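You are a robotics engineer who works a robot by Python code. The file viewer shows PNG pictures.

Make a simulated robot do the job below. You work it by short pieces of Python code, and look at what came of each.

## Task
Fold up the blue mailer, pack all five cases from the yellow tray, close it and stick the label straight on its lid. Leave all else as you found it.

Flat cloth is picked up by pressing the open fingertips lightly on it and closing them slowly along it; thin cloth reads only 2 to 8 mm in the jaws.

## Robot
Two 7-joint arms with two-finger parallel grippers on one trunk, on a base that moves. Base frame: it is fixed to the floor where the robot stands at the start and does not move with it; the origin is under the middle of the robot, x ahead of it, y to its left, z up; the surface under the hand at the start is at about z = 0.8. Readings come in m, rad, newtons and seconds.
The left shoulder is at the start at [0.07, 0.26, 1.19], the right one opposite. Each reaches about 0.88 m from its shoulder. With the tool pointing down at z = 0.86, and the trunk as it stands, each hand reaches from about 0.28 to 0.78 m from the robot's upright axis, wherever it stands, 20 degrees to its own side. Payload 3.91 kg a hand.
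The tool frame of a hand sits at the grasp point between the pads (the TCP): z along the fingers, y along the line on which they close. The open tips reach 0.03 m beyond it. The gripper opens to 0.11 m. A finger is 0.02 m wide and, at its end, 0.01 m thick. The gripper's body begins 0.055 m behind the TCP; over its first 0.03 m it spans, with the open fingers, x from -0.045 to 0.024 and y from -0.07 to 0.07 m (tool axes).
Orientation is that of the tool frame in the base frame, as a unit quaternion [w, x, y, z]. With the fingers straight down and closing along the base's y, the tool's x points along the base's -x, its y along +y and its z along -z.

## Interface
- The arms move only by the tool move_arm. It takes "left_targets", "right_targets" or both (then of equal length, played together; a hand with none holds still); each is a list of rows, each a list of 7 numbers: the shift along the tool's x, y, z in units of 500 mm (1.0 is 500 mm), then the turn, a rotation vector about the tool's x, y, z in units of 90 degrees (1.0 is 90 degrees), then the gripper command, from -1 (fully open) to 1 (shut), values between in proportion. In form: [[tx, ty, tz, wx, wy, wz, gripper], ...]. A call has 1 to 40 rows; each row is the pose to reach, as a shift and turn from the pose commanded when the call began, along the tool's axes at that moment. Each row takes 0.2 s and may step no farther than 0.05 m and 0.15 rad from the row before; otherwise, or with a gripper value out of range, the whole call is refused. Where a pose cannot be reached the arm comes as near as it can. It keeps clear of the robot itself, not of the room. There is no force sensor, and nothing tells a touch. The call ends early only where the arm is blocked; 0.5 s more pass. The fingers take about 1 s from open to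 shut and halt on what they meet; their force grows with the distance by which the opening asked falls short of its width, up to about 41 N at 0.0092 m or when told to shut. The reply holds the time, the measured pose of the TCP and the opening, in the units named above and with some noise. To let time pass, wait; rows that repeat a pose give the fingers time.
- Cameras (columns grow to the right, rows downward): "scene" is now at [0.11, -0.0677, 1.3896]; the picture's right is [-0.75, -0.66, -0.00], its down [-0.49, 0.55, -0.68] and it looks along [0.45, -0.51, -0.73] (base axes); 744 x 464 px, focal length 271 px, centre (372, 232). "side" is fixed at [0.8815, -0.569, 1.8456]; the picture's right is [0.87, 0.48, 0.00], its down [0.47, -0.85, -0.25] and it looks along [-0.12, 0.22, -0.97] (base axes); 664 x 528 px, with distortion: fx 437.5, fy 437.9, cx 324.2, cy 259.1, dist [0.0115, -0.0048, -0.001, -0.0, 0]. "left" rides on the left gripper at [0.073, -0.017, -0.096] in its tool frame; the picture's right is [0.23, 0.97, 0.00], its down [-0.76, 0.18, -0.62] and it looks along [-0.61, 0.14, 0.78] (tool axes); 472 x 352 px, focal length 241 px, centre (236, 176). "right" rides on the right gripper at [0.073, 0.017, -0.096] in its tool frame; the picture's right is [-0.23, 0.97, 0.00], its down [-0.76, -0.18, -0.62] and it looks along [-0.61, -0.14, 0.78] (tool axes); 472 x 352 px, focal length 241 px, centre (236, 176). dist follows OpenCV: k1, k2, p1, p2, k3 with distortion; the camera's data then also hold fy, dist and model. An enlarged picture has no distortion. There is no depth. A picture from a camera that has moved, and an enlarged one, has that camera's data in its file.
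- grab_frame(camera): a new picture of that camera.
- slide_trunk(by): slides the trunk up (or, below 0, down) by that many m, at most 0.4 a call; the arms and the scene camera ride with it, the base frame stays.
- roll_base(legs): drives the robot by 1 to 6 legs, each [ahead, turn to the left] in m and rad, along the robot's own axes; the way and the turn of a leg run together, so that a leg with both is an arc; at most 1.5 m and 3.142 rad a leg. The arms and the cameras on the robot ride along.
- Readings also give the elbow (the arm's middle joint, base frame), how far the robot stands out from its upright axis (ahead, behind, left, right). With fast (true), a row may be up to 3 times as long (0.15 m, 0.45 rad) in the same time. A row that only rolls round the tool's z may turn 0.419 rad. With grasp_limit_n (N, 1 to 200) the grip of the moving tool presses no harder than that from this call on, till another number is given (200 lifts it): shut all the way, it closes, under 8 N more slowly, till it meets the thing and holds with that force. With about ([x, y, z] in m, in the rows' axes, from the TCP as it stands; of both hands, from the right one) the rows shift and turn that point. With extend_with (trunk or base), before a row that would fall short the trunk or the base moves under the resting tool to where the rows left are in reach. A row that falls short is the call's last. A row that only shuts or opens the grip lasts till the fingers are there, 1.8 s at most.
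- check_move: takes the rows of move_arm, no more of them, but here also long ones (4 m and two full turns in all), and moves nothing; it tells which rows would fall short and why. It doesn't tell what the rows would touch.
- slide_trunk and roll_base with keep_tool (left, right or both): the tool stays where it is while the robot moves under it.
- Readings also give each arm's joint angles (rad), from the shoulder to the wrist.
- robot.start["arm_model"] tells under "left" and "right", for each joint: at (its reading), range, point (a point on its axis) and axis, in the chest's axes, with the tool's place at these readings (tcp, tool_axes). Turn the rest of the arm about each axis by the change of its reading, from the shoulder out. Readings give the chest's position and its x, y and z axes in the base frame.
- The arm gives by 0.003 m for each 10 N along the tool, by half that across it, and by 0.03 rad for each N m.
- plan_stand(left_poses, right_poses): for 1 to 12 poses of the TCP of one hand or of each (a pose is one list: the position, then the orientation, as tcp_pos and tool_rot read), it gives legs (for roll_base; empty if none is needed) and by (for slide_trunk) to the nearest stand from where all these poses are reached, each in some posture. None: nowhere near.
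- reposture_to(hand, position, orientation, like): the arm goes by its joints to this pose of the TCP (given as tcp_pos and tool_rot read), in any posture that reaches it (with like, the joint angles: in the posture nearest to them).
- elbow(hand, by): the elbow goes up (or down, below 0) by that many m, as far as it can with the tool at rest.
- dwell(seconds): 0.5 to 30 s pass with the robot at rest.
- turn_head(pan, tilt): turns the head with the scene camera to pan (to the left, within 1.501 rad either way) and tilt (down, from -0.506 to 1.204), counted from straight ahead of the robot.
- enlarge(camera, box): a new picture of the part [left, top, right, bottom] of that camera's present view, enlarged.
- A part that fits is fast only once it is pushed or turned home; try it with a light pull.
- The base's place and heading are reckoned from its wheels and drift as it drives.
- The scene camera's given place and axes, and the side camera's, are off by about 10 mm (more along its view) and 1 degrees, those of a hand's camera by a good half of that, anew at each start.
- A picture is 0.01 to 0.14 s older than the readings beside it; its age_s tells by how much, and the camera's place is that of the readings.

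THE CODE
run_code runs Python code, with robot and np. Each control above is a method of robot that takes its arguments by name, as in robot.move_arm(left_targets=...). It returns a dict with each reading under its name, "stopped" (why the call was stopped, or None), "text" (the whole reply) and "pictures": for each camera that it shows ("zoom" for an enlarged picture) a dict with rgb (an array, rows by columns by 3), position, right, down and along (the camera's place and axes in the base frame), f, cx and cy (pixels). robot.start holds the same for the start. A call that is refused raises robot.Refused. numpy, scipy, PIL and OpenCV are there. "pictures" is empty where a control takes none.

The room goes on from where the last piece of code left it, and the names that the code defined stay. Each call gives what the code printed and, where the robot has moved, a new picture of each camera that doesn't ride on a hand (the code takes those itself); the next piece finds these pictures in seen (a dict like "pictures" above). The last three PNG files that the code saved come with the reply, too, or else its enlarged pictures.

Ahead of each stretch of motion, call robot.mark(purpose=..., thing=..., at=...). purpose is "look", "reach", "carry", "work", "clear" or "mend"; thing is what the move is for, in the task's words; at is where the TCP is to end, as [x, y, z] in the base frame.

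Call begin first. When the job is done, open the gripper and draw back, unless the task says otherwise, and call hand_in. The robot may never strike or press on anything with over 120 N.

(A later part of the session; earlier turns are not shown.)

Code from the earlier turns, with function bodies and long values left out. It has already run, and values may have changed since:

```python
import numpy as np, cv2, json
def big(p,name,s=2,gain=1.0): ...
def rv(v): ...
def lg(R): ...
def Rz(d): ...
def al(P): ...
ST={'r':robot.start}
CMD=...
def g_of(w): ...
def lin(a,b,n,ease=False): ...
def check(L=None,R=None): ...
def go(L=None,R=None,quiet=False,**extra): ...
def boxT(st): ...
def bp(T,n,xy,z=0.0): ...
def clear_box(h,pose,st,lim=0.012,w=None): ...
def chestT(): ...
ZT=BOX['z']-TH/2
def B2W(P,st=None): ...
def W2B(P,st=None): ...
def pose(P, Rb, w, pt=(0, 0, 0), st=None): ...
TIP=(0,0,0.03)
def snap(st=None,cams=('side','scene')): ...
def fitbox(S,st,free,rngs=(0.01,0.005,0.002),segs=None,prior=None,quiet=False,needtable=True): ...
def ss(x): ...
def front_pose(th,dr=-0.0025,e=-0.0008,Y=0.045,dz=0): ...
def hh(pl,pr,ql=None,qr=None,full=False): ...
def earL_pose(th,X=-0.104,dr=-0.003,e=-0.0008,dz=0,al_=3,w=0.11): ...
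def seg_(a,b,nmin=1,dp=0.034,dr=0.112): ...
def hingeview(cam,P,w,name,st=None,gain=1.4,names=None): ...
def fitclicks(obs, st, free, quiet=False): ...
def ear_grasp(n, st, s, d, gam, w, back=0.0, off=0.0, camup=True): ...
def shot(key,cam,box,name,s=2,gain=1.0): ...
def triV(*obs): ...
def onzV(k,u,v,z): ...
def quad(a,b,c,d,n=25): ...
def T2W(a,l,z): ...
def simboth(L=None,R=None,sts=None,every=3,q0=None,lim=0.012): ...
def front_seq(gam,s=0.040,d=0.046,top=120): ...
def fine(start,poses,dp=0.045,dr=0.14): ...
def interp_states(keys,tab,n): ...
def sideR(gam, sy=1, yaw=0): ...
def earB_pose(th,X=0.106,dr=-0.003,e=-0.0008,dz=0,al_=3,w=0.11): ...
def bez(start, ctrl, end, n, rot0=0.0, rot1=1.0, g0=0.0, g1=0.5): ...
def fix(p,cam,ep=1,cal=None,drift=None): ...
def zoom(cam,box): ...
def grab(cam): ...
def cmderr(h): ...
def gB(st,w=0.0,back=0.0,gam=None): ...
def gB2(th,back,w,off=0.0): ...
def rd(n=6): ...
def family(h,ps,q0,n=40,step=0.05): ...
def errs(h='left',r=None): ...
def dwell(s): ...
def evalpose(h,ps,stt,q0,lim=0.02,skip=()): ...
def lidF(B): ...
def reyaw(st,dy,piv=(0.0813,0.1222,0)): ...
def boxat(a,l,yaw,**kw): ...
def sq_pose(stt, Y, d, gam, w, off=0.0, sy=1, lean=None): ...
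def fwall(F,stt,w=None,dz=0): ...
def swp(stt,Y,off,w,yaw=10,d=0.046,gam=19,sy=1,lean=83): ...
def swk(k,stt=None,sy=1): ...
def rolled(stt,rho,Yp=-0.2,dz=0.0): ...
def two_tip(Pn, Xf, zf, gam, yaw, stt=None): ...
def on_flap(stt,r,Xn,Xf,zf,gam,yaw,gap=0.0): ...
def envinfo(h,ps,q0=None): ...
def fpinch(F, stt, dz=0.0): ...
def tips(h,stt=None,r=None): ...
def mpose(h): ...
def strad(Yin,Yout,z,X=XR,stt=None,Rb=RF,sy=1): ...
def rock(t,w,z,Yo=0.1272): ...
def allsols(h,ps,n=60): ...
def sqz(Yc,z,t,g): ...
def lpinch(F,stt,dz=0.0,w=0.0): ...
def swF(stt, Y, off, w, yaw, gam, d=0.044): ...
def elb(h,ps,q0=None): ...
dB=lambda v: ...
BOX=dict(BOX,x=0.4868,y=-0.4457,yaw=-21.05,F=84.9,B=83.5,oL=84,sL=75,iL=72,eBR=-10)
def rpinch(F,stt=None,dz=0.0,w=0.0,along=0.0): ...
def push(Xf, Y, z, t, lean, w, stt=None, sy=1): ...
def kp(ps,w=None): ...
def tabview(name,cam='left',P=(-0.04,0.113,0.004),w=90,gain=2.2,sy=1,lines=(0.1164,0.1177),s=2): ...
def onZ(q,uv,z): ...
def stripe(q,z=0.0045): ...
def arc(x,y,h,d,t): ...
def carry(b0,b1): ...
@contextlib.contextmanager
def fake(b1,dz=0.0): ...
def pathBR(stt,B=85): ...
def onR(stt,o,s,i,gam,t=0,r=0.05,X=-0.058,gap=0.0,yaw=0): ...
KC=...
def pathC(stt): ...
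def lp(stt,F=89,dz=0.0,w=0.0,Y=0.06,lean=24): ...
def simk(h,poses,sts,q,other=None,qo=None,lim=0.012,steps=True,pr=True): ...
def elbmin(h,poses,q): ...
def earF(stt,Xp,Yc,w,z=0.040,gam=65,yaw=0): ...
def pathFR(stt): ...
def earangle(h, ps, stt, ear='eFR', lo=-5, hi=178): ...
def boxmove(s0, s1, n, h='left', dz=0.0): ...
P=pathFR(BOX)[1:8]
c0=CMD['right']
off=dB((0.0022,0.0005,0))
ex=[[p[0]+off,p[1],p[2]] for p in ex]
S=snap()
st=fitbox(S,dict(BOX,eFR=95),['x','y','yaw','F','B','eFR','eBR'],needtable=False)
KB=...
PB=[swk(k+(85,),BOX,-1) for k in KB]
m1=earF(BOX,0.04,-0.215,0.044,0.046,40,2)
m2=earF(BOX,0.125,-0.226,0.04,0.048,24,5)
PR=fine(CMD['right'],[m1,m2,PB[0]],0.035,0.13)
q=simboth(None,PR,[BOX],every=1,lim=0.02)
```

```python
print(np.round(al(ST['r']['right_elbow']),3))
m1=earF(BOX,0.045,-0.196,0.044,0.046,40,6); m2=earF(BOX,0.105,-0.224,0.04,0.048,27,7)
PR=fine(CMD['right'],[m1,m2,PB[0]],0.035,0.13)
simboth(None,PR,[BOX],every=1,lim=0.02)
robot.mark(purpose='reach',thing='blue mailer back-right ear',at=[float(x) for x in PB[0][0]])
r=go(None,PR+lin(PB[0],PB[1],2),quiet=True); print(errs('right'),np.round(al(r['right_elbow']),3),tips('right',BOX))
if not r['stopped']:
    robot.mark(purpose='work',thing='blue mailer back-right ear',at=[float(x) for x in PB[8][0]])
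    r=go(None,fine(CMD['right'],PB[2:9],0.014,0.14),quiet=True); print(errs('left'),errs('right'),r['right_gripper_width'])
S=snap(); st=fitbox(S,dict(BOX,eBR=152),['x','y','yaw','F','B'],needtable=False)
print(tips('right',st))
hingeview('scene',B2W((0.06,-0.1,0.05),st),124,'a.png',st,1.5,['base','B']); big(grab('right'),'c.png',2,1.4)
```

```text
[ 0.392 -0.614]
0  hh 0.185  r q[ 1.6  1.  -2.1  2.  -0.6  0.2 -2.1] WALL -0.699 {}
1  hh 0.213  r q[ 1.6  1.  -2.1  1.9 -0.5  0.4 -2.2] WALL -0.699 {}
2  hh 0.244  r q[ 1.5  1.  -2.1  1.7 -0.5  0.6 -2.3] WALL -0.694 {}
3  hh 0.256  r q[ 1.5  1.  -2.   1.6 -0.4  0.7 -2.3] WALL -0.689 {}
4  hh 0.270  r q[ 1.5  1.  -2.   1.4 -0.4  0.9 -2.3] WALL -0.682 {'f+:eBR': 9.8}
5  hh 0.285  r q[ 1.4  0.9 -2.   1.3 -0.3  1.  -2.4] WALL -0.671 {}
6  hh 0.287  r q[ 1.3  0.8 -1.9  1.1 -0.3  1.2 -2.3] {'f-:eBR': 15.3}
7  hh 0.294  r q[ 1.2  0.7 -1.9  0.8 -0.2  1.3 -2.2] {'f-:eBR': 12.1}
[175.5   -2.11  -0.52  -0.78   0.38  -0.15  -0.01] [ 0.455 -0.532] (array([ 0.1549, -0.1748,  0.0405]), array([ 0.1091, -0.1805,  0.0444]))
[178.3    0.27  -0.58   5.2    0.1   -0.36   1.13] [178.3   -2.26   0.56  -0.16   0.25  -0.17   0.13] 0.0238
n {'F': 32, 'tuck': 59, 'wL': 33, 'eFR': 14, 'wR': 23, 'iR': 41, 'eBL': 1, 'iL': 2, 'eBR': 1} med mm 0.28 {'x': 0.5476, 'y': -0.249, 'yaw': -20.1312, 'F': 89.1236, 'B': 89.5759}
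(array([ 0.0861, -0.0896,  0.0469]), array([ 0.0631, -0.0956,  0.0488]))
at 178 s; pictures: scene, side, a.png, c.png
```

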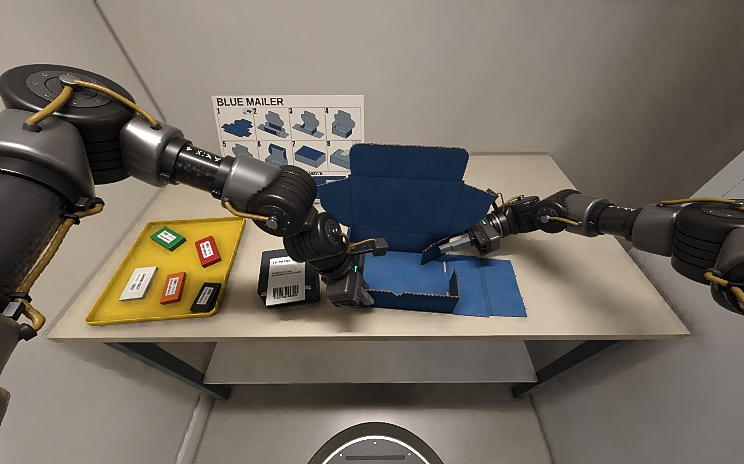

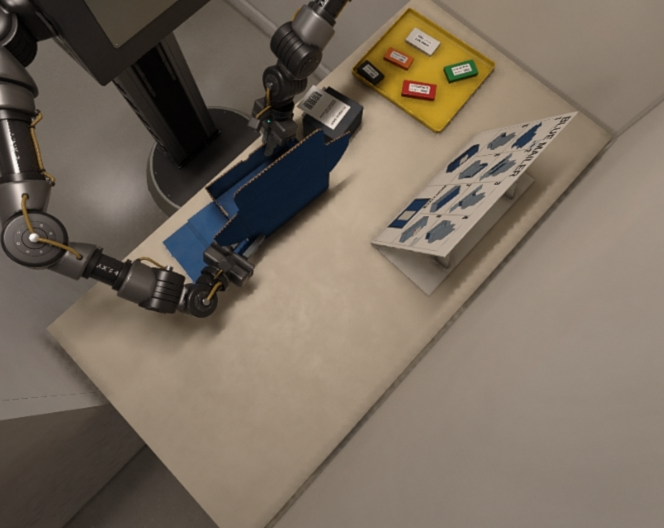

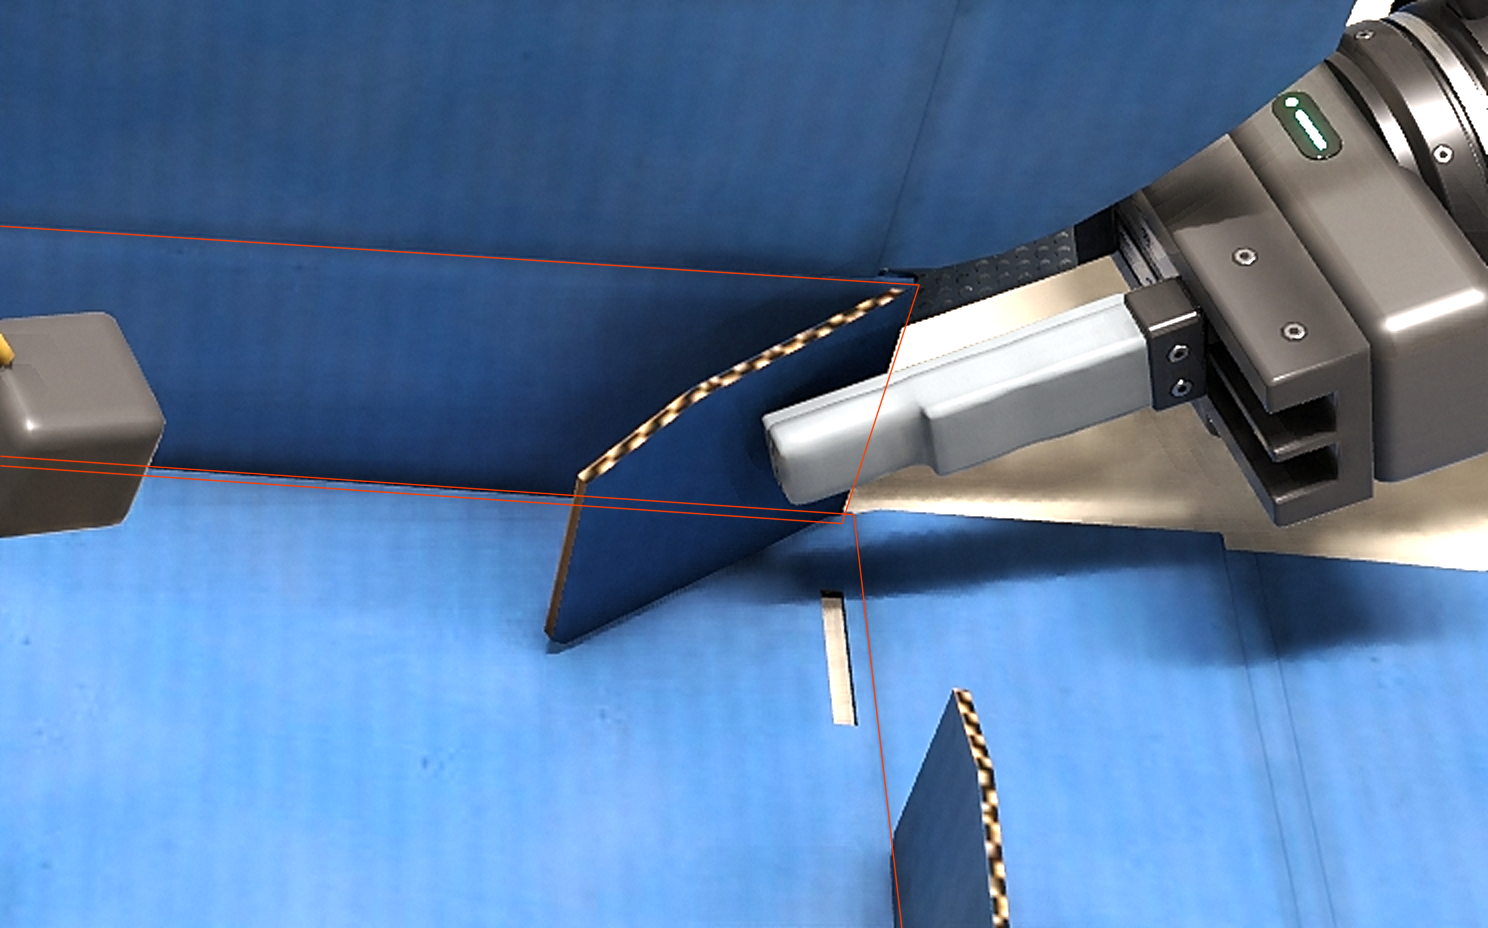

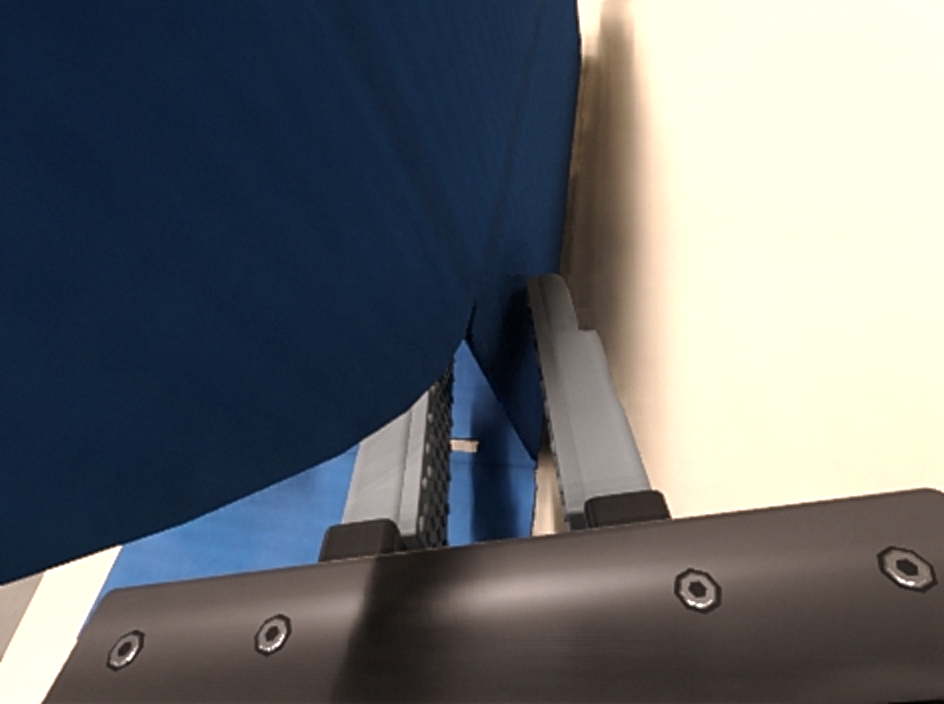

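```python
k9=swk((.092,.0045,.013,9,86),BOX,-1)
print(clear_box('right',k9,dict(st,eBR=168),0.015))
PR=lin(CMD['right'],k9,3)+[[k9[0],k9[1],g_of(0.004)]]
r=go(None,PR,quiet=True); print('pinch',r['right_gripper_width'],errs('right'),errs('left'))
big(grab('right'),'c.png',2,1.4)
ex=[swk(k+(85,),BOX,-1) for k in[(.104,.014,.024,13),(.122,.034,.052,17),(.150,.036,.056,17)]]
robot.mark(purpose='clear',thing='blue mailer back-right ear',at=[float(x) for x in ex[-1][0]])
r=go(None,fine(CMD['right'],ex,0.018,0.14),quiet=True); print(errs('left'),errs('right'))
S=snap(); st=fitbox(S,dict(BOX,eBR=92),['x','y','yaw','F','B','eFR','eBR'],needtable=False)
hingeview('scene',B2W((0.0,-0.0,0.05),st),200,'a.png',st,1.5,['base','eBR','eFR'])
```

```text
{'f+:B': 7.4, 'f+:eBR': 11.7, 'f-:B': -1.5, 'f-:lid': 13.6, 'f-:eBR': -1.5, 'f-:wR': 15.0}
pinch 0.0062 [180.    -1.17   0.79   1.13   0.1   -0.18  -0.78] [180.     0.21  -0.71   5.2    0.1   -0.36   1.13]
[181.2   -0.    -1.     5.9    0.13  -0.46   0.66] [181.2   -2.69   0.28  -0.52   0.22   0.03  -0.16]
n {'F': 33, 'tuck': 60, 'wL': 32, 'eBR': 12, 'eFR': 16, 'wR': 30, 'iR': 41, 'eBL': 1} med mm 0.45 {'x': 0.546, 'y': -0.2506, 'yaw': -20.7727, 'F': 88.8953, 'B': 86.6271, 'eFR': 87.4363, 'eBR': 92.4145}
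at 181 s; pictures: scene, side, c.png, a.png
```

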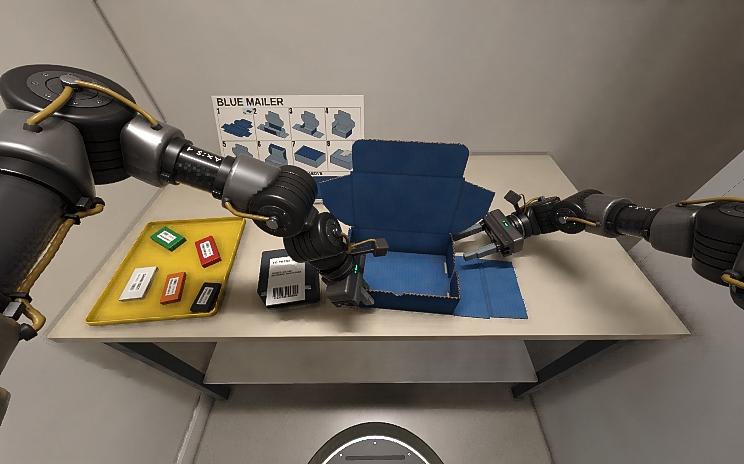

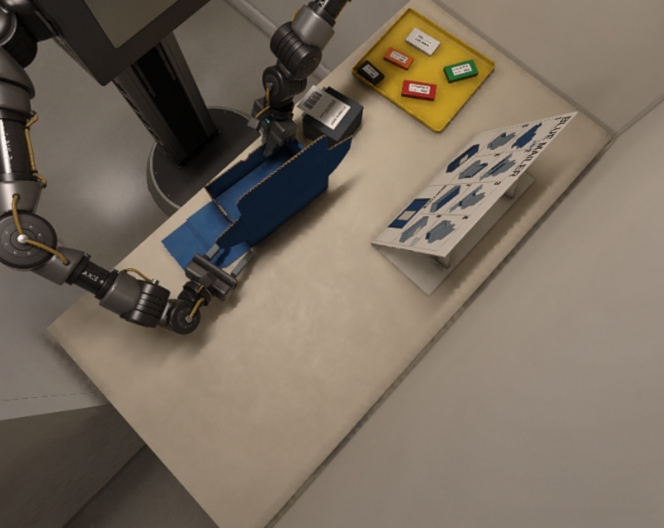

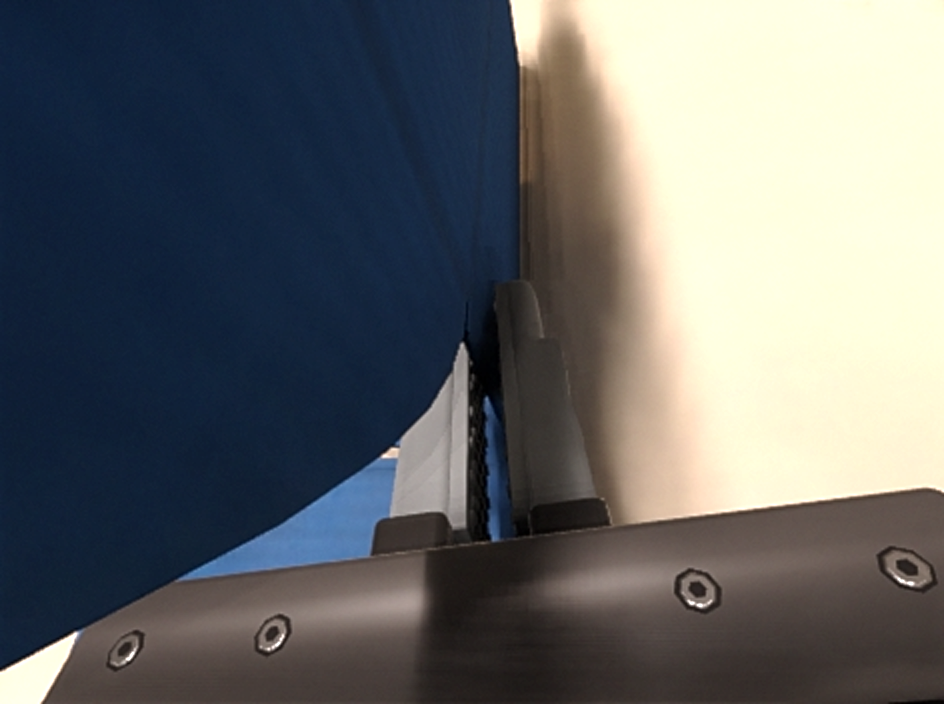

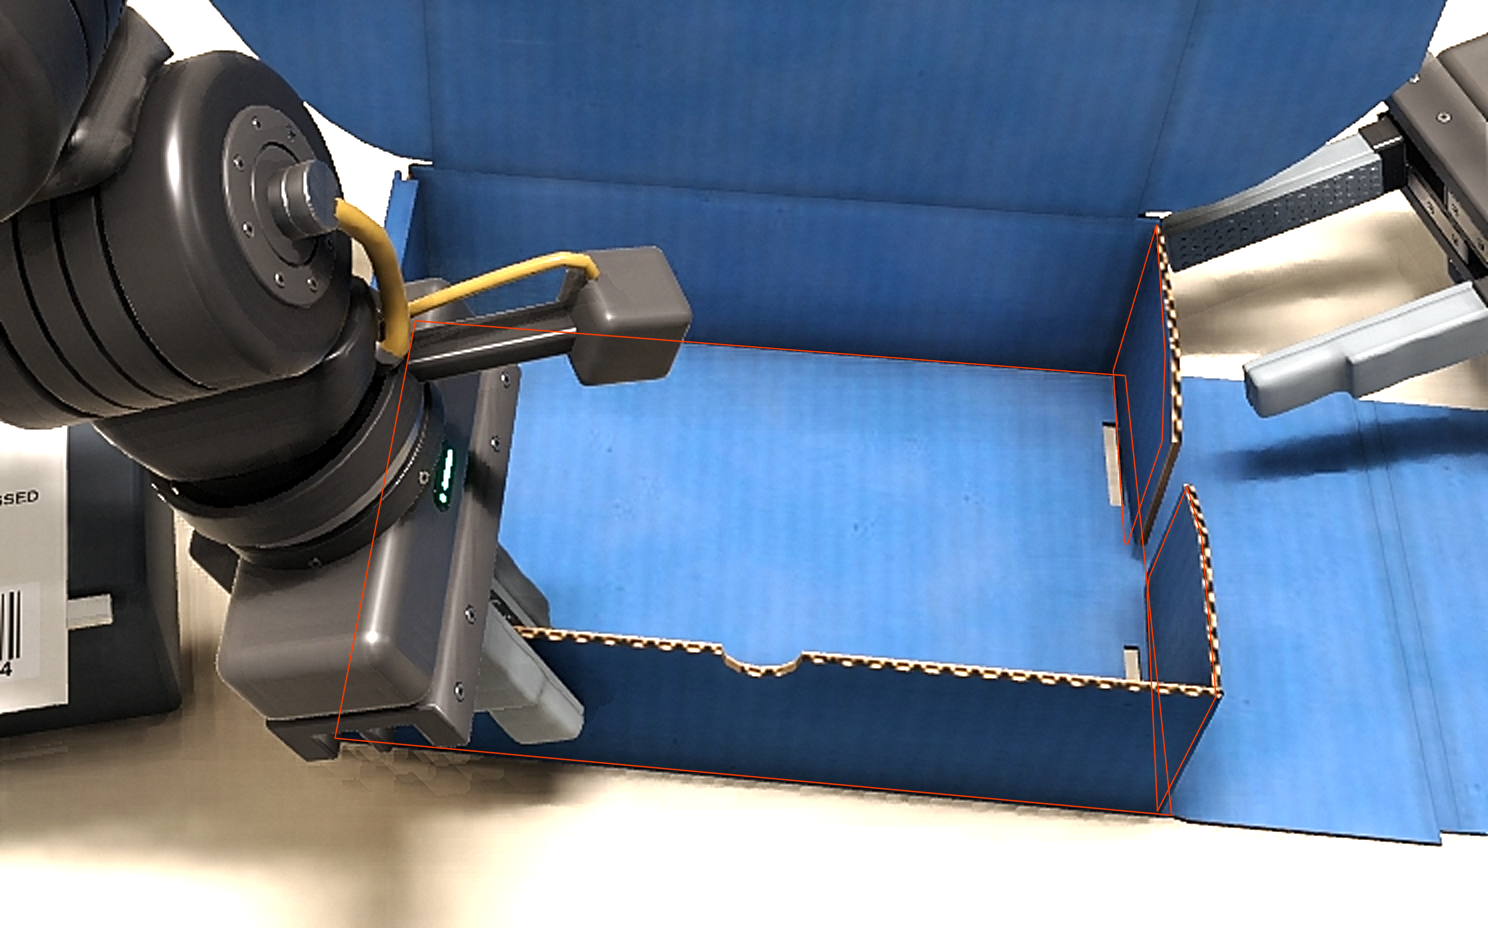

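```python
BOX.update({k_:st[k_] for k_ in('x','y','yaw','F','eFR')}); BOX.update(eBR=89.5,B=85.5)
def tilted(flat,rho,Lflat):
    s,f=rolled(flat,-rho,0.1267); return s,f(Lflat)
L0=[CMD['left'][0]+[0,0,0.005],CMD['left'][1],1.0]
Pb=W2B(L0[0]); Rb0=Rz(-BOX['yaw'])@L0[1]
def flatat(yaw):
    o=L0[0]-Rz(yaw)@Pb; return dict(BOX,x=o[0],y=o[1],yaw=yaw),[L0[0],Rz(yaw)@Rb0,1.0]
YAW1=-11.0; n=16; PL=[];PR=[];sts=[]
Pc=W2B(CMD['right'][0]+CMD['right'][1]@TIP); print(Pc)
tk=[0,2,5,8,11,16]; XYZ=np.array([Pc,(0.082,-0.19,0.046),(0.116,-0.25,0.030),(0.112,-0.258,0.018),(0.055,-0.26,0.018),(-0.055,-0.26,0.018)])
from scipy.interpolate import PchipInterpolator as PC
fx=PC(tk,XYZ); Rc0=Rz(-BOX['yaw'])@CMD['right'][1]
for i in range(1,n+1):
    yaw=BOX['yaw']+(YAW1-BOX['yaw'])*ss(np.clip((i-8)/8,0,1)); rho=8*ss(np.clip((i-4)/5,0,1)); fl,Lf=flatat(yaw); s,Lp=tilted(fl,rho,Lf)
    Lp[0]=Lp[0]+[0,0,-0.005*(1-ss(np.clip((i-1)/4,0,1)))]
    PL.append(Lp); sts.append(s)
    u=ss(min(1,i/7)); Rt=sideR(25,-1,10+10*ss(np.clip((i-8)/8,0,1))); Rb=Rc0@rv(lg(Rc0.T@Rt)*u)
    PR.append(pose(fx(i),Rb,0.056*(1-ss(np.clip((i-1)/5,0,1))),TIP,fl))
FL1=fl; LF1=Lf
q=simboth(PL,PR,sts,every=1,lim=0.018); r=check(PL,PR)
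def pathC(stt,X=-0.058):
    o=[onR(stt,*k,X=X,yaw=20*(1-min(1,j/6))) for j,k in enumerate(KC)]; return [a for a,b in o],[b for a,b in o]
KC=[(16,5,5,25,0),(32,10,9,23,0),(60,14,12,22,0),(88,16,14,24,0),(91,30,28,34,0),(90,46,44,48,3),(88,61,60,63,8),(87,74,73,78,13),(89,76,92,90,17),(90,72,108,94.5,17)]
P,Ss=pathC(FL1); simk('right',P,Ss,q['right'],LF1,q['left'],lim=0.015)
```

```text
[ 0.0761 -0.1412  0.0481]
0  hh 0.238  l q[ 1.7  0.3 -2.1  2.  -0.7 -0.1 -1.6] ENV 0.043 {'f+:F': -0.8, 'f-:F': -0.8, 'body:F': 16.5, 'body:eFL': 17.7, 'body:oL': 14.2, 'body:sL': 13.5, 'body:iL': 16.9} r q[ 1.3  0.7 -2.   1.1 -0.3  1.3 -2.3] {}
1  hh 0.259  l q[ 1.7  0.3 -2.1  2.  -0.7 -0.1 -1.6] ENV 0.043 {'f+:F': -0.8, 'f-:F': -0.8, 'body:F': 17.2, 'body:oL': 14.9, 'body:sL': 14.2, 'body:iL': 17.6} r q[ 1.3  0.8 -2.   1.1 -0.3  1.3 -2.3] {}
2  hh 0.286  l q[ 1.7  0.3 -2.1  2.  -0.7 -0.1 -1.6] ENV 0.044 {'f+:F': -0.7, 'f-:F': -0.7, 'body:oL': 16.5, 'body:sL': 15.8} r q[ 1.3  0.8 -2.   1.  -0.3  1.3 -2.3] {}
3  hh 0.315  l q[ 1.7  0.3 -2.1  2.  -0.7 -0.1 -1.6] ENV 0.045 {'f+:F': -0.7, 'f-:F': -0.7, 'body:sL': 17.3} r q[ 1.3  0.8 -2.   0.9 -0.2  1.4 -2.4] {}
4  hh 0.336  l q[ 1.7  0.3 -2.1  2.  -0.7 -0.1 -1.6] ENV 0.044 {'f+:F': -0.7, 'f-:F': -0.7} r q[ 1.3  0.7 -2.1  0.8 -0.2  1.4 -2.4] {}
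5  hh 0.348  l q[ 1.7  0.3 -2.1  2.  -0.6 -0.1 -1.7] ENV 0.041 {'f+:F': -0.7, 'f-:F': -0.7} r q[ 1.3  0.8 -2.1  0.9 -0.2  1.3 -2.4] {'f+:table': 15.7, 'f-:table': 15.8}
6  hh 0.355  l q[ 1.7  0.4 -2.1  2.  -0.6 -0.1 -1.7] ENV 0.037 {'f+:F': -0.7, 'f-:F': -0.7} r q[ 1.3  0.8 -2.1  0.9 -0.2  1.3 -2.4] {'f+:table': 11.0, 'f-:table': 11.0, 'body:table': 14.8}
7  hh 0.357  l q[ 1.7  0.4 -2.1  2.  -0.6 -0.1 -1.7] ENV 0.034 {'f+:F': -0.7, 'f-:F': -0.7} r q[ 1.3  0.8 -2.1  0.9 -0.2  1.3 -2.4] {'f+:table': 8.9, 'f-:table': 8.9, 'body:table': 12.7}
8  hh 0.353  l q[ 1.6  0.4 -2.1  2.  -0.6 -0.1 -1.7] ENV 0.033 {'f+:F': -0.7, 'f-:F': -0.7} r q[ 1.3  0.8 -2.1  0.9 -0.2  1.3 -2.4] {'f+:table': 8.9, 'f-:table': 8.9, 'body:table': 12.7}
9  hh 0.344  l q[ 1.6  0.4 -2.1  2.  -0.6 -0.1 -1.7] ENV 0.033 {'f+:F': -0.7, 'f-:F': -0.7} r q[ 1.3  0.8 -2.1  1.  -0.2  1.3 -2.4] {'f+:table': 8.9, 'f-:iR': 17.8, 'f-:table': 8.9, 'body:table': 12.7}
10  hh 0.336  l q[ 1.6  0.4 -2.1  2.1 -0.6 -0.1 -1.7] ENV 0.033 {'f+:F': -0.7, 'f-:F': -0.7} r q[ 1.4  0.8 -2.2  1.  -0.2  1.3 -2.5] {'f+:iR': 15.7, 'f+:table': 8.9, 'f-:iR': 17.1, 'f-:table': 8.9, 'body:table': 12.7}
11  hh 0.330  l q[ 1.6  0.4 -2.1  2.1 -0.6 -0.1 -1.7] ENV 0.032 {'f+:F': -0.7, 'f-:F': -0.7} r q[ 1.4  0.8 -2.2  1.  -0.2  1.3 -2.5] {'f+:iR': 15.4, 'f+:table': 8.9, 'f-:iR': 17.0, 'f-:table': 8.9, 'body:table': 12.7}
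12  hh 0.324  l q[ 1.6  0.4 -2.1  2.1 -0.6 -0.2 -1.6] ENV 0.032 {'f+:F': -0.7, 'f-:F': -0.7} r q[ 1.4  0.8 -2.3  1.  -0.2  1.4 -2.5] {'f+:iR': 15.1, 'f+:table': 8.9, 'f-:iR': 16.9, 'f-:table': 8.9, 'body:table': 12.7}
13  hh 0.318  l q[ 1.6  0.4 -2.1  2.1 -0.6 -0.2 -1.6] ENV 0.032 {'f+:F': -0.7, 'f-:F': -0.7} r q[ 1.4  0.8 -2.3  1.1 -0.2  1.4 -2.5] {'f+:iR': 14.8, 'f+:table': 8.9, 'f-:iR': 16.8, 'f-:table': 8.9, 'body:table': 12.7}
14  hh 0.314  l q[ 1.6  0.4 -2.1  2.1 -0.6 -0.2 -1.6] ENV 0.032 {'f+:F': -0.7, 'f-:F': -0.7} r q[ 1.5  0.8 -2.4  1.1 -0.2  1.4 -2.6] {'f+:iR': 14.6, 'f+:table': 8.9, 'f-:iR': 16.7, 'f-:table': 8.9, 'body:table': 12.7}
15  hh 0.311  l q[ 1.6  0.4 -2.1  2.1 -0.6 -0.2 -1.6] ENV 0.031 {'f+:F': -0.7, 'f-:F': -0.7} r q[ 1.5  0.8 -2.4  1.2 -0.2  1.3 -2.6] {'f+:iR': 14.5, 'f+:table': 8.9, 'f-:iR': 16.6, 'f-:table': 8.9, 'body:table': 12.7}
every row is in reach
0 q[ 1.5  0.8 -2.4  1.3 -0.2  1.3 -2.6] elb[ 0.44 -0.57] z1.16 wall -0.652 env 0.423 low 0.027 hh 0.297 {'f+:iR': -0.9, 'f-:iR': 1.3}
1 q[ 1.6  0.9 -2.3  1.4 -0.3  1.2 -2.5] elb[ 0.42 -0.59] z1.18 wall -0.673 env 0.404 low 0.069 hh 0.262 {'f+:iR': -0.0, 'f-:iR': 2.2}
2 q[ 1.6  1.  -2.2  1.7 -0.3  1.  -2.3] elb[ 0.4 -0.6] z1.19 wall -0.684 env 0.350 low 0.115 hh 0.191 {'f+:iR': 0.0, 'f-:iR': 2.3}
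3 q[ 1.6  0.9 -2.1  1.8 -0.2  0.8 -2.2] elb[ 0.42 -0.59] z1.18 wall -0.671 env 0.282 low 0.123 hh 0.121 {'f+:iR': -0.0, 'f-:iR': 1.5}
4 q[ 1.7  0.9 -2.1  1.9 -0.3  0.5 -2.1] elb[ 0.43 -0.58] z1.20 wall -0.655 env 0.252 low 0.108 hh 0.105 {'f+:iR': 0.0, 'f-:iR': 0.6}
5 q[ 1.7  0.7 -2.1  2.  -0.5  0.3 -2. ] elb[ 0.46 -0.54] z1.22 wall -0.621 env 0.237 low 0.086 hh 0.102 {'f+:iR': 0.0, 'f-:iR': 0.5}
6 q[ 1.8  0.6 -2.2  1.9 -0.6  0.3 -1.8] elb[ 0.49 -0.49] z1.25 wall -0.567 env 0.237 low 0.063 hh 0.057 {'f+:iR': -0.0, 'f-:F': 12.5, 'f-:iR': 1.2}
7 q[ 1.8  0.4 -2.2  1.8 -0.8  0.4 -1.7] elb[ 0.52 -0.42] z1.26 wall -0.497 env 0.209 low 0.044 hh 0.027 {'f+:iR': 0.0, 'f-:F': 12.5, 'f-:iR': 1.3}
8 q[ 1.8  0.2 -2.3  1.7 -0.9  0.5 -1.7] elb[ 0.53 -0.36] z1.26 wall -0.438 env 0.184 low 0.032 hh 0.031 {'f+:eFR': 14.4, 'f+:sR': 12.5, 'f+:iR': 0.0, 'f-:F': 13.0, 'f-:eFR': 14.0, 'f-:sR': 12.5, 'f-:iR': 0.7}
9 q[ 1.8  0.2 -2.3  1.7 -1.   0.5 -1.7] elb[ 0.54 -0.34] z1.26 wall -0.421 env 0.182 low 0.028 hh 0.032 {'f+:eFR': 4.4, 'f+:oR': 6.3, 'f+:sR': 5.0, 'f+:iR': -0.0, 'f-:F': 12.7, 'f-:eFR': 3.9, 'f-:oR': 6.3, 'f-:sR': 4.6, 'f-:iR': -0.0, 'body:sR': 14.3}
at 181 s; pictures: scene, side
```

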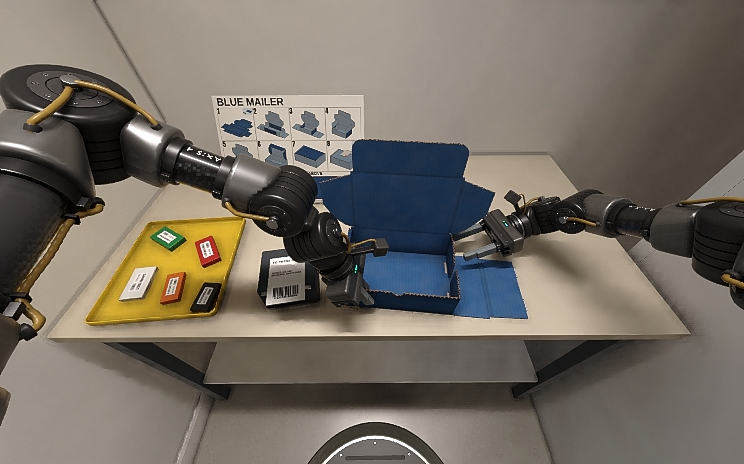

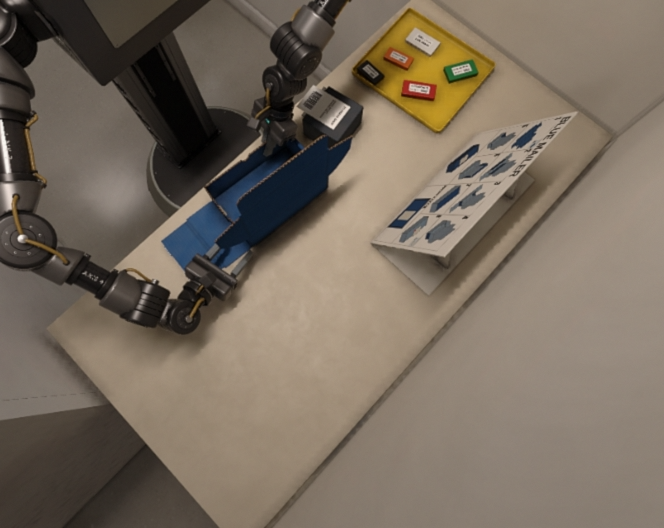

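```python
robot.mark(purpose='reach',thing='blue mailer right side flap',at=[float(x) for x in PR[-1][0]])
r=go(PL[:9],PR[:9],quiet=True); print(errs('left'),errs('right'),np.round(al(r['right_elbow']),3))
S=snap(); st=fitbox(S,dict(sts[8]),['x','y','z','yaw','roll','pitch','F','B','oR'],needtable=False)
print({k_:round(float(sts[8][k_]),4) for k_ in('x','y','z','yaw','roll')})
T=boxT(st); print('flap edge z',bp(T,'iR',[(-0.07,-0.2857),(0.07,-0.2857)])[:,2]-ZT)
hingeview('scene',B2W((0.0,-0.12,0.05),st),240,'a.png',st,1.3)
```

```text
[183.5   -0.79   0.6    0.82  -0.13  -0.25   0.29] [183.5   -2.21   0.38  -0.16   0.37   0.05  -0.11] [ 0.437 -0.565]
n {'F': 31, 'tuck': 60, 'wL': 36, 'eBR': 11, 'eFR': 20, 'wR': 31, 'iR': 52, 'eFL': 1, 'iL': 4} med mm 0.32 {'x': 0.5462, 'y': -0.2485, 'z': 0.8199, 'yaw': -20.8671, 'roll': -8.2015, 'pitch': 0.2873, 'F': 88.5737, 'B': 86.8048, 'oR': 0.4697}
{'x': 0.5472, 'y': -0.2489, 'z': 0.8194, 'yaw': -20.3528, 'roll': -8.0}
flap edge z [0.0621 0.0614]
at 184 s; pictures: scene, side, a.png
```

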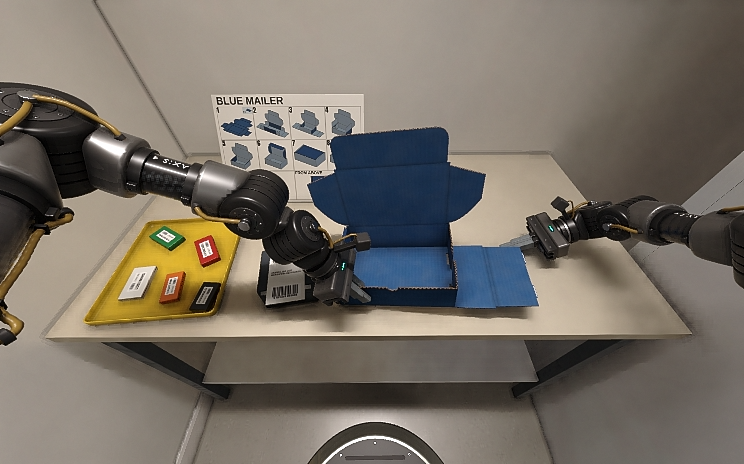

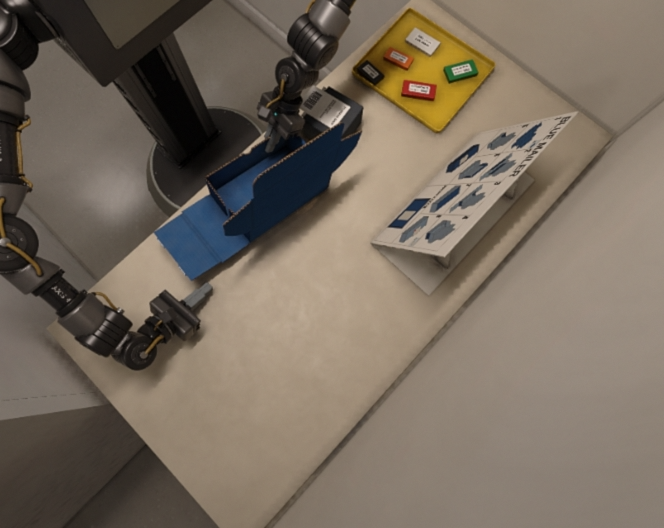

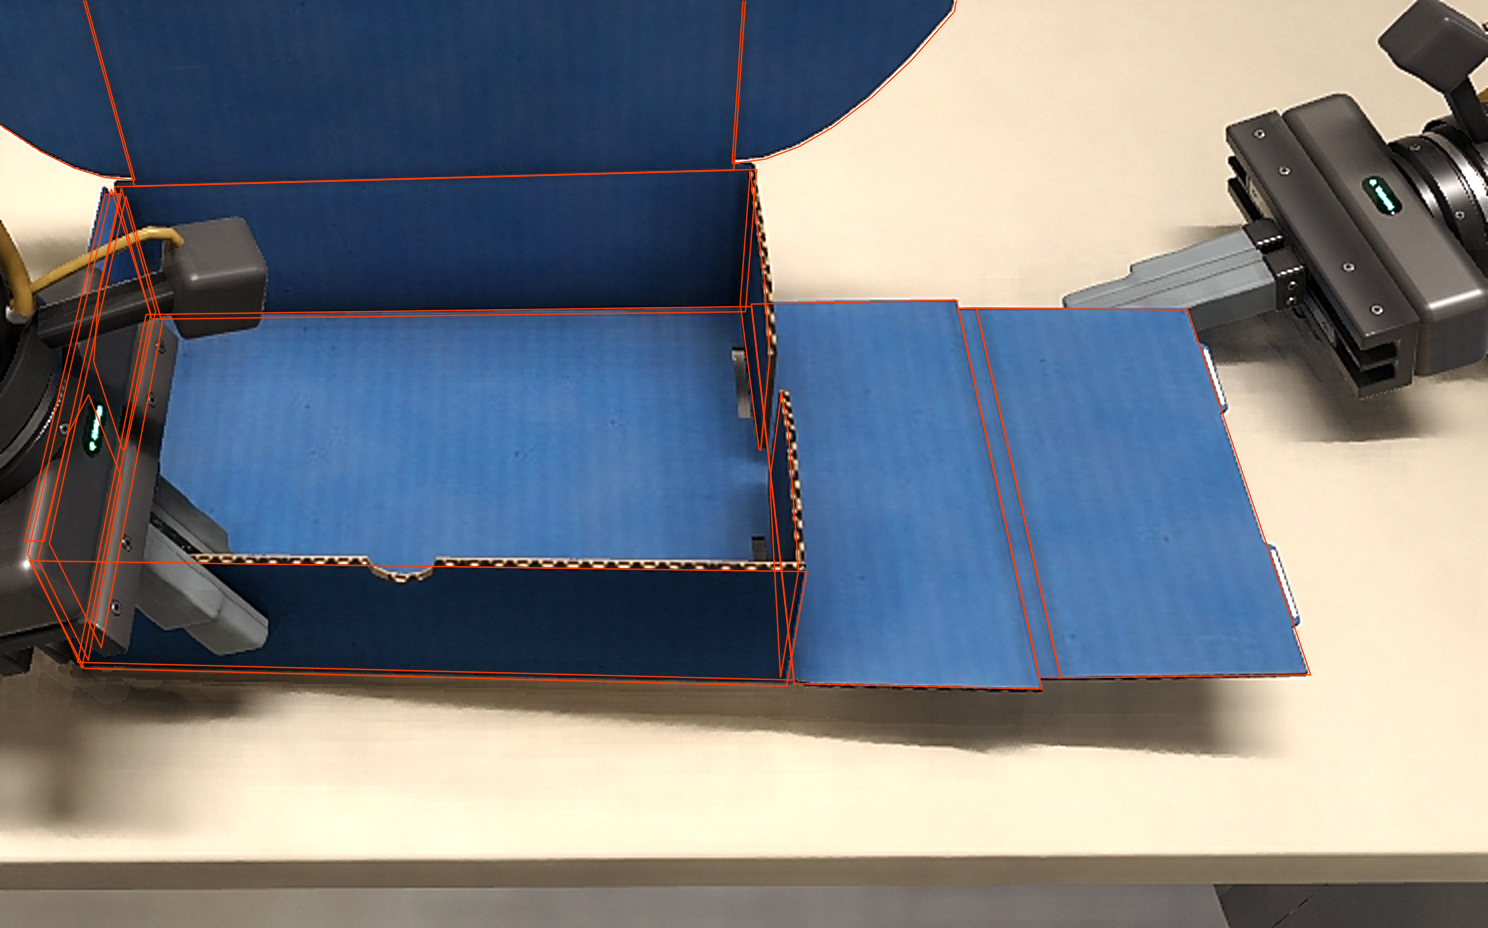

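```python
P,Ss=pathC(FL1)
L2=[]
for i in range(1,6):
    rho=8*(1-ss(i/5)); L2.append(tilted(FL1,rho,LF1)[1])
Lpress=[LF1[0]+[0,0,-0.006],LF1[1],1.0]
L2+=lin(L2[-1],Lpress,2)
R2=lin(PR[-1],P[0],6,True)+lin(P[0],P[1],3)
r=go(PL[9:]+L2,PR[9:]+R2,quiet=True); print(errs('left'),errs('right'),np.round(al(r['right_elbow']),3),r['left_gripper_width'])
S=snap(); st=fitbox(S,dict(Ss[1],roll=0,pitch=0),['x','y','z','yaw','roll','F','B','oR','sR'],needtable=False)
print({k_:round(float(FL1[k_]),4) for k_ in('x','y','z','yaw')})
hingeview('scene',B2W((0.0,-0.12,0.05),st),240,'a.png',st,1.3)
```

```text
[187.3   -0.09  -1.89   5.5    0.15  -0.29   0.23] [187.3   -1.91  -1.59  -0.31  -0.    -0.28   0.  ] [ 0.415 -0.595] 0.0026
n {'F': 31, 'tuck': 61, 'wL': 23, 'eBR': 16, 'eFR': 13, 'wR': 31, 'iR': 52} med mm 0.39 {'x': 0.5609, 'y': -0.2407, 'z': 0.802, 'yaw': -11.5472, 'roll': -0.0382, 'F': 88.581, 'B': 86.7455, 'oR': 33.9333, 'sR': 3.0682}
{'x': 0.5615, 'y': -0.2406, 'z': 0.8018, 'yaw': -11.0}
at 187 s; pictures: scene, side, a.png
```

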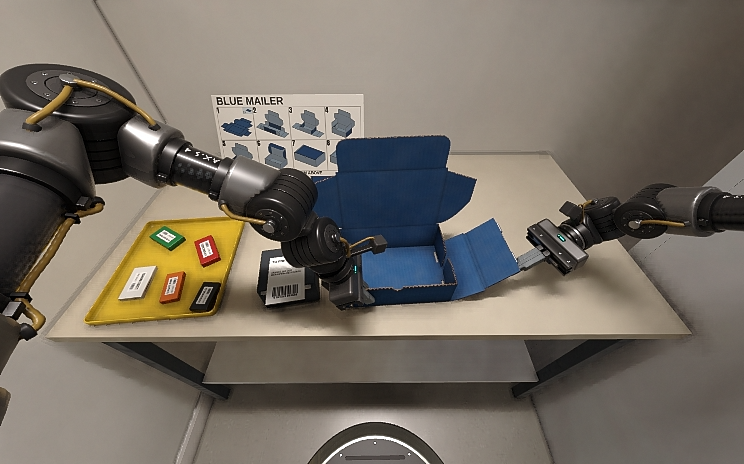

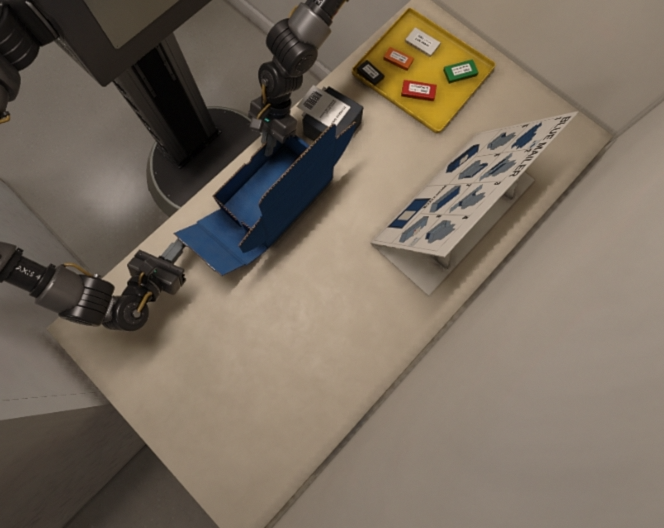

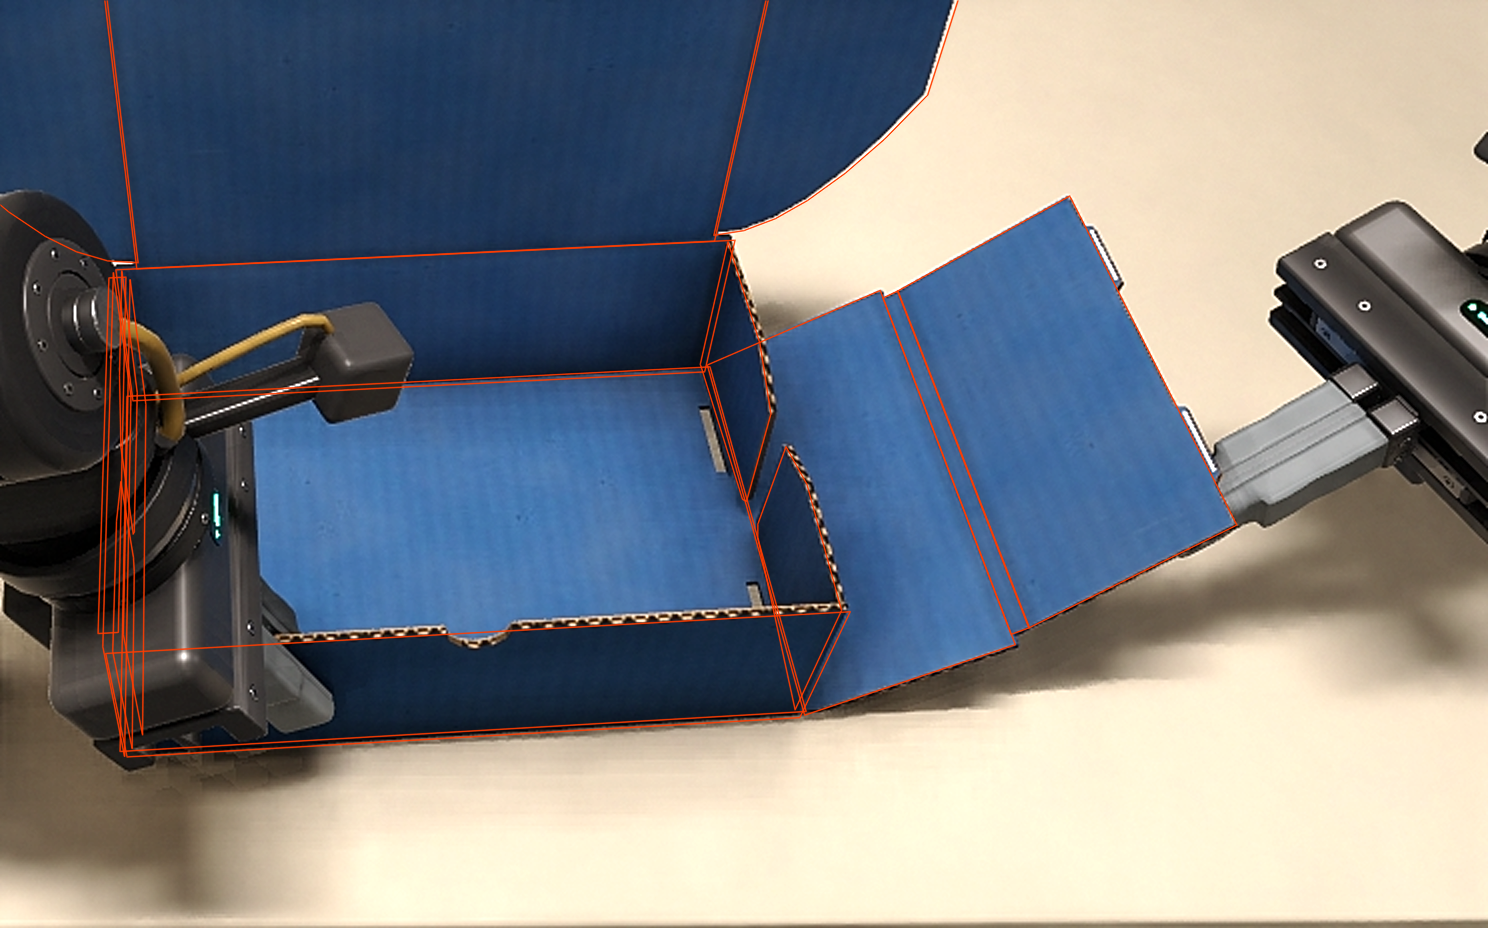

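```python
BOX.update(x=st['x'],y=st['y'],yaw=st['yaw'],F=st['F'],B=st['B'],roll=0,pitch=0)
KC=np.array([(34,6,6,23,0,17),(60,11,10,22,0,14),(88,14,13,24,0,10),(91,30,28,34,0,7),(90.5,46,44,48,3,3),(89,61,60,63,8,0),(87.5,74,73,78,13,0),(89,76,90,89,17,0),(90,72,108,94.5,17,0)],float)
def rollpath(i0,i1,stt,n,X=-0.058,r=0.05):
    us=np.linspace(i0,i1,200); f=PC(np.arange(len(KC)),KC); ps=[onR(stt,*f(u)[:5],r=r,X=X,yaw=f(u)[5]) for u in us]
    d=np.r_[0,np.cumsum([np.linalg.norm(b[0][0]-a[0][0])+0.06*np.linalg.norm(lg(a[0][1].T@b[0][1])) for a,b in zip(ps,ps[1:])])]
    idx=[int(np.argmin(abs(d-s))) for s in np.linspace(0,d[-1],n+1)[1:]]; return [ps[j][0] for j in idx],[ps[j][1] for j in idx]
PR,Ss=rollpath(0,3.5,BOX,11); PR=fine(CMD['right'],PR,0.048,0.148); print(len(PR))
robot.mark(purpose='work',thing='blue mailer right side wall',at=[float(x) for x in PR[-1][0]])
r=go(None,PR,quiet=True); print(errs('left'),errs('right'),np.round(al(r['right_elbow']),3),r['left_gripper_width'])
S=snap(); st=fitbox(S,dict(Ss[-1]),['x','y','z','yaw','roll','F','B','oR','sR'],needtable=False); print({k_:round(float(Ss[-1][k_]),1) for k_ in('oR','sR','iR')})
hingeview('scene',B2W((0.0,-0.08,0.06),st),180,'a.png',st,1.5)
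```

```text
11
[189.9   -1.46  -0.64   6.6   -0.15  -0.36   0.47] [189.9   -2.25  -1.17   0.73   0.2   -0.28  -0.08] [ 0.447 -0.566] 0.0029
n {'F': 26, 'tuck': 60, 'wL': 25, 'eBR': 3, 'wR': 35, 'iR': 36, 'iL': 1} med mm 0.34 {'x': 0.5611, 'y': -0.2398, 'z': 0.8017, 'yaw': -11.3847, 'roll': 0.0489, 'F': 88.832, 'B': 86.6894, 'oR': 90.793, 'sR': 36.078}
{'oR': 90.8, 'sR': 38.1, 'iR': 35.9}
at 190 s; pictures: scene, side, a.png
```

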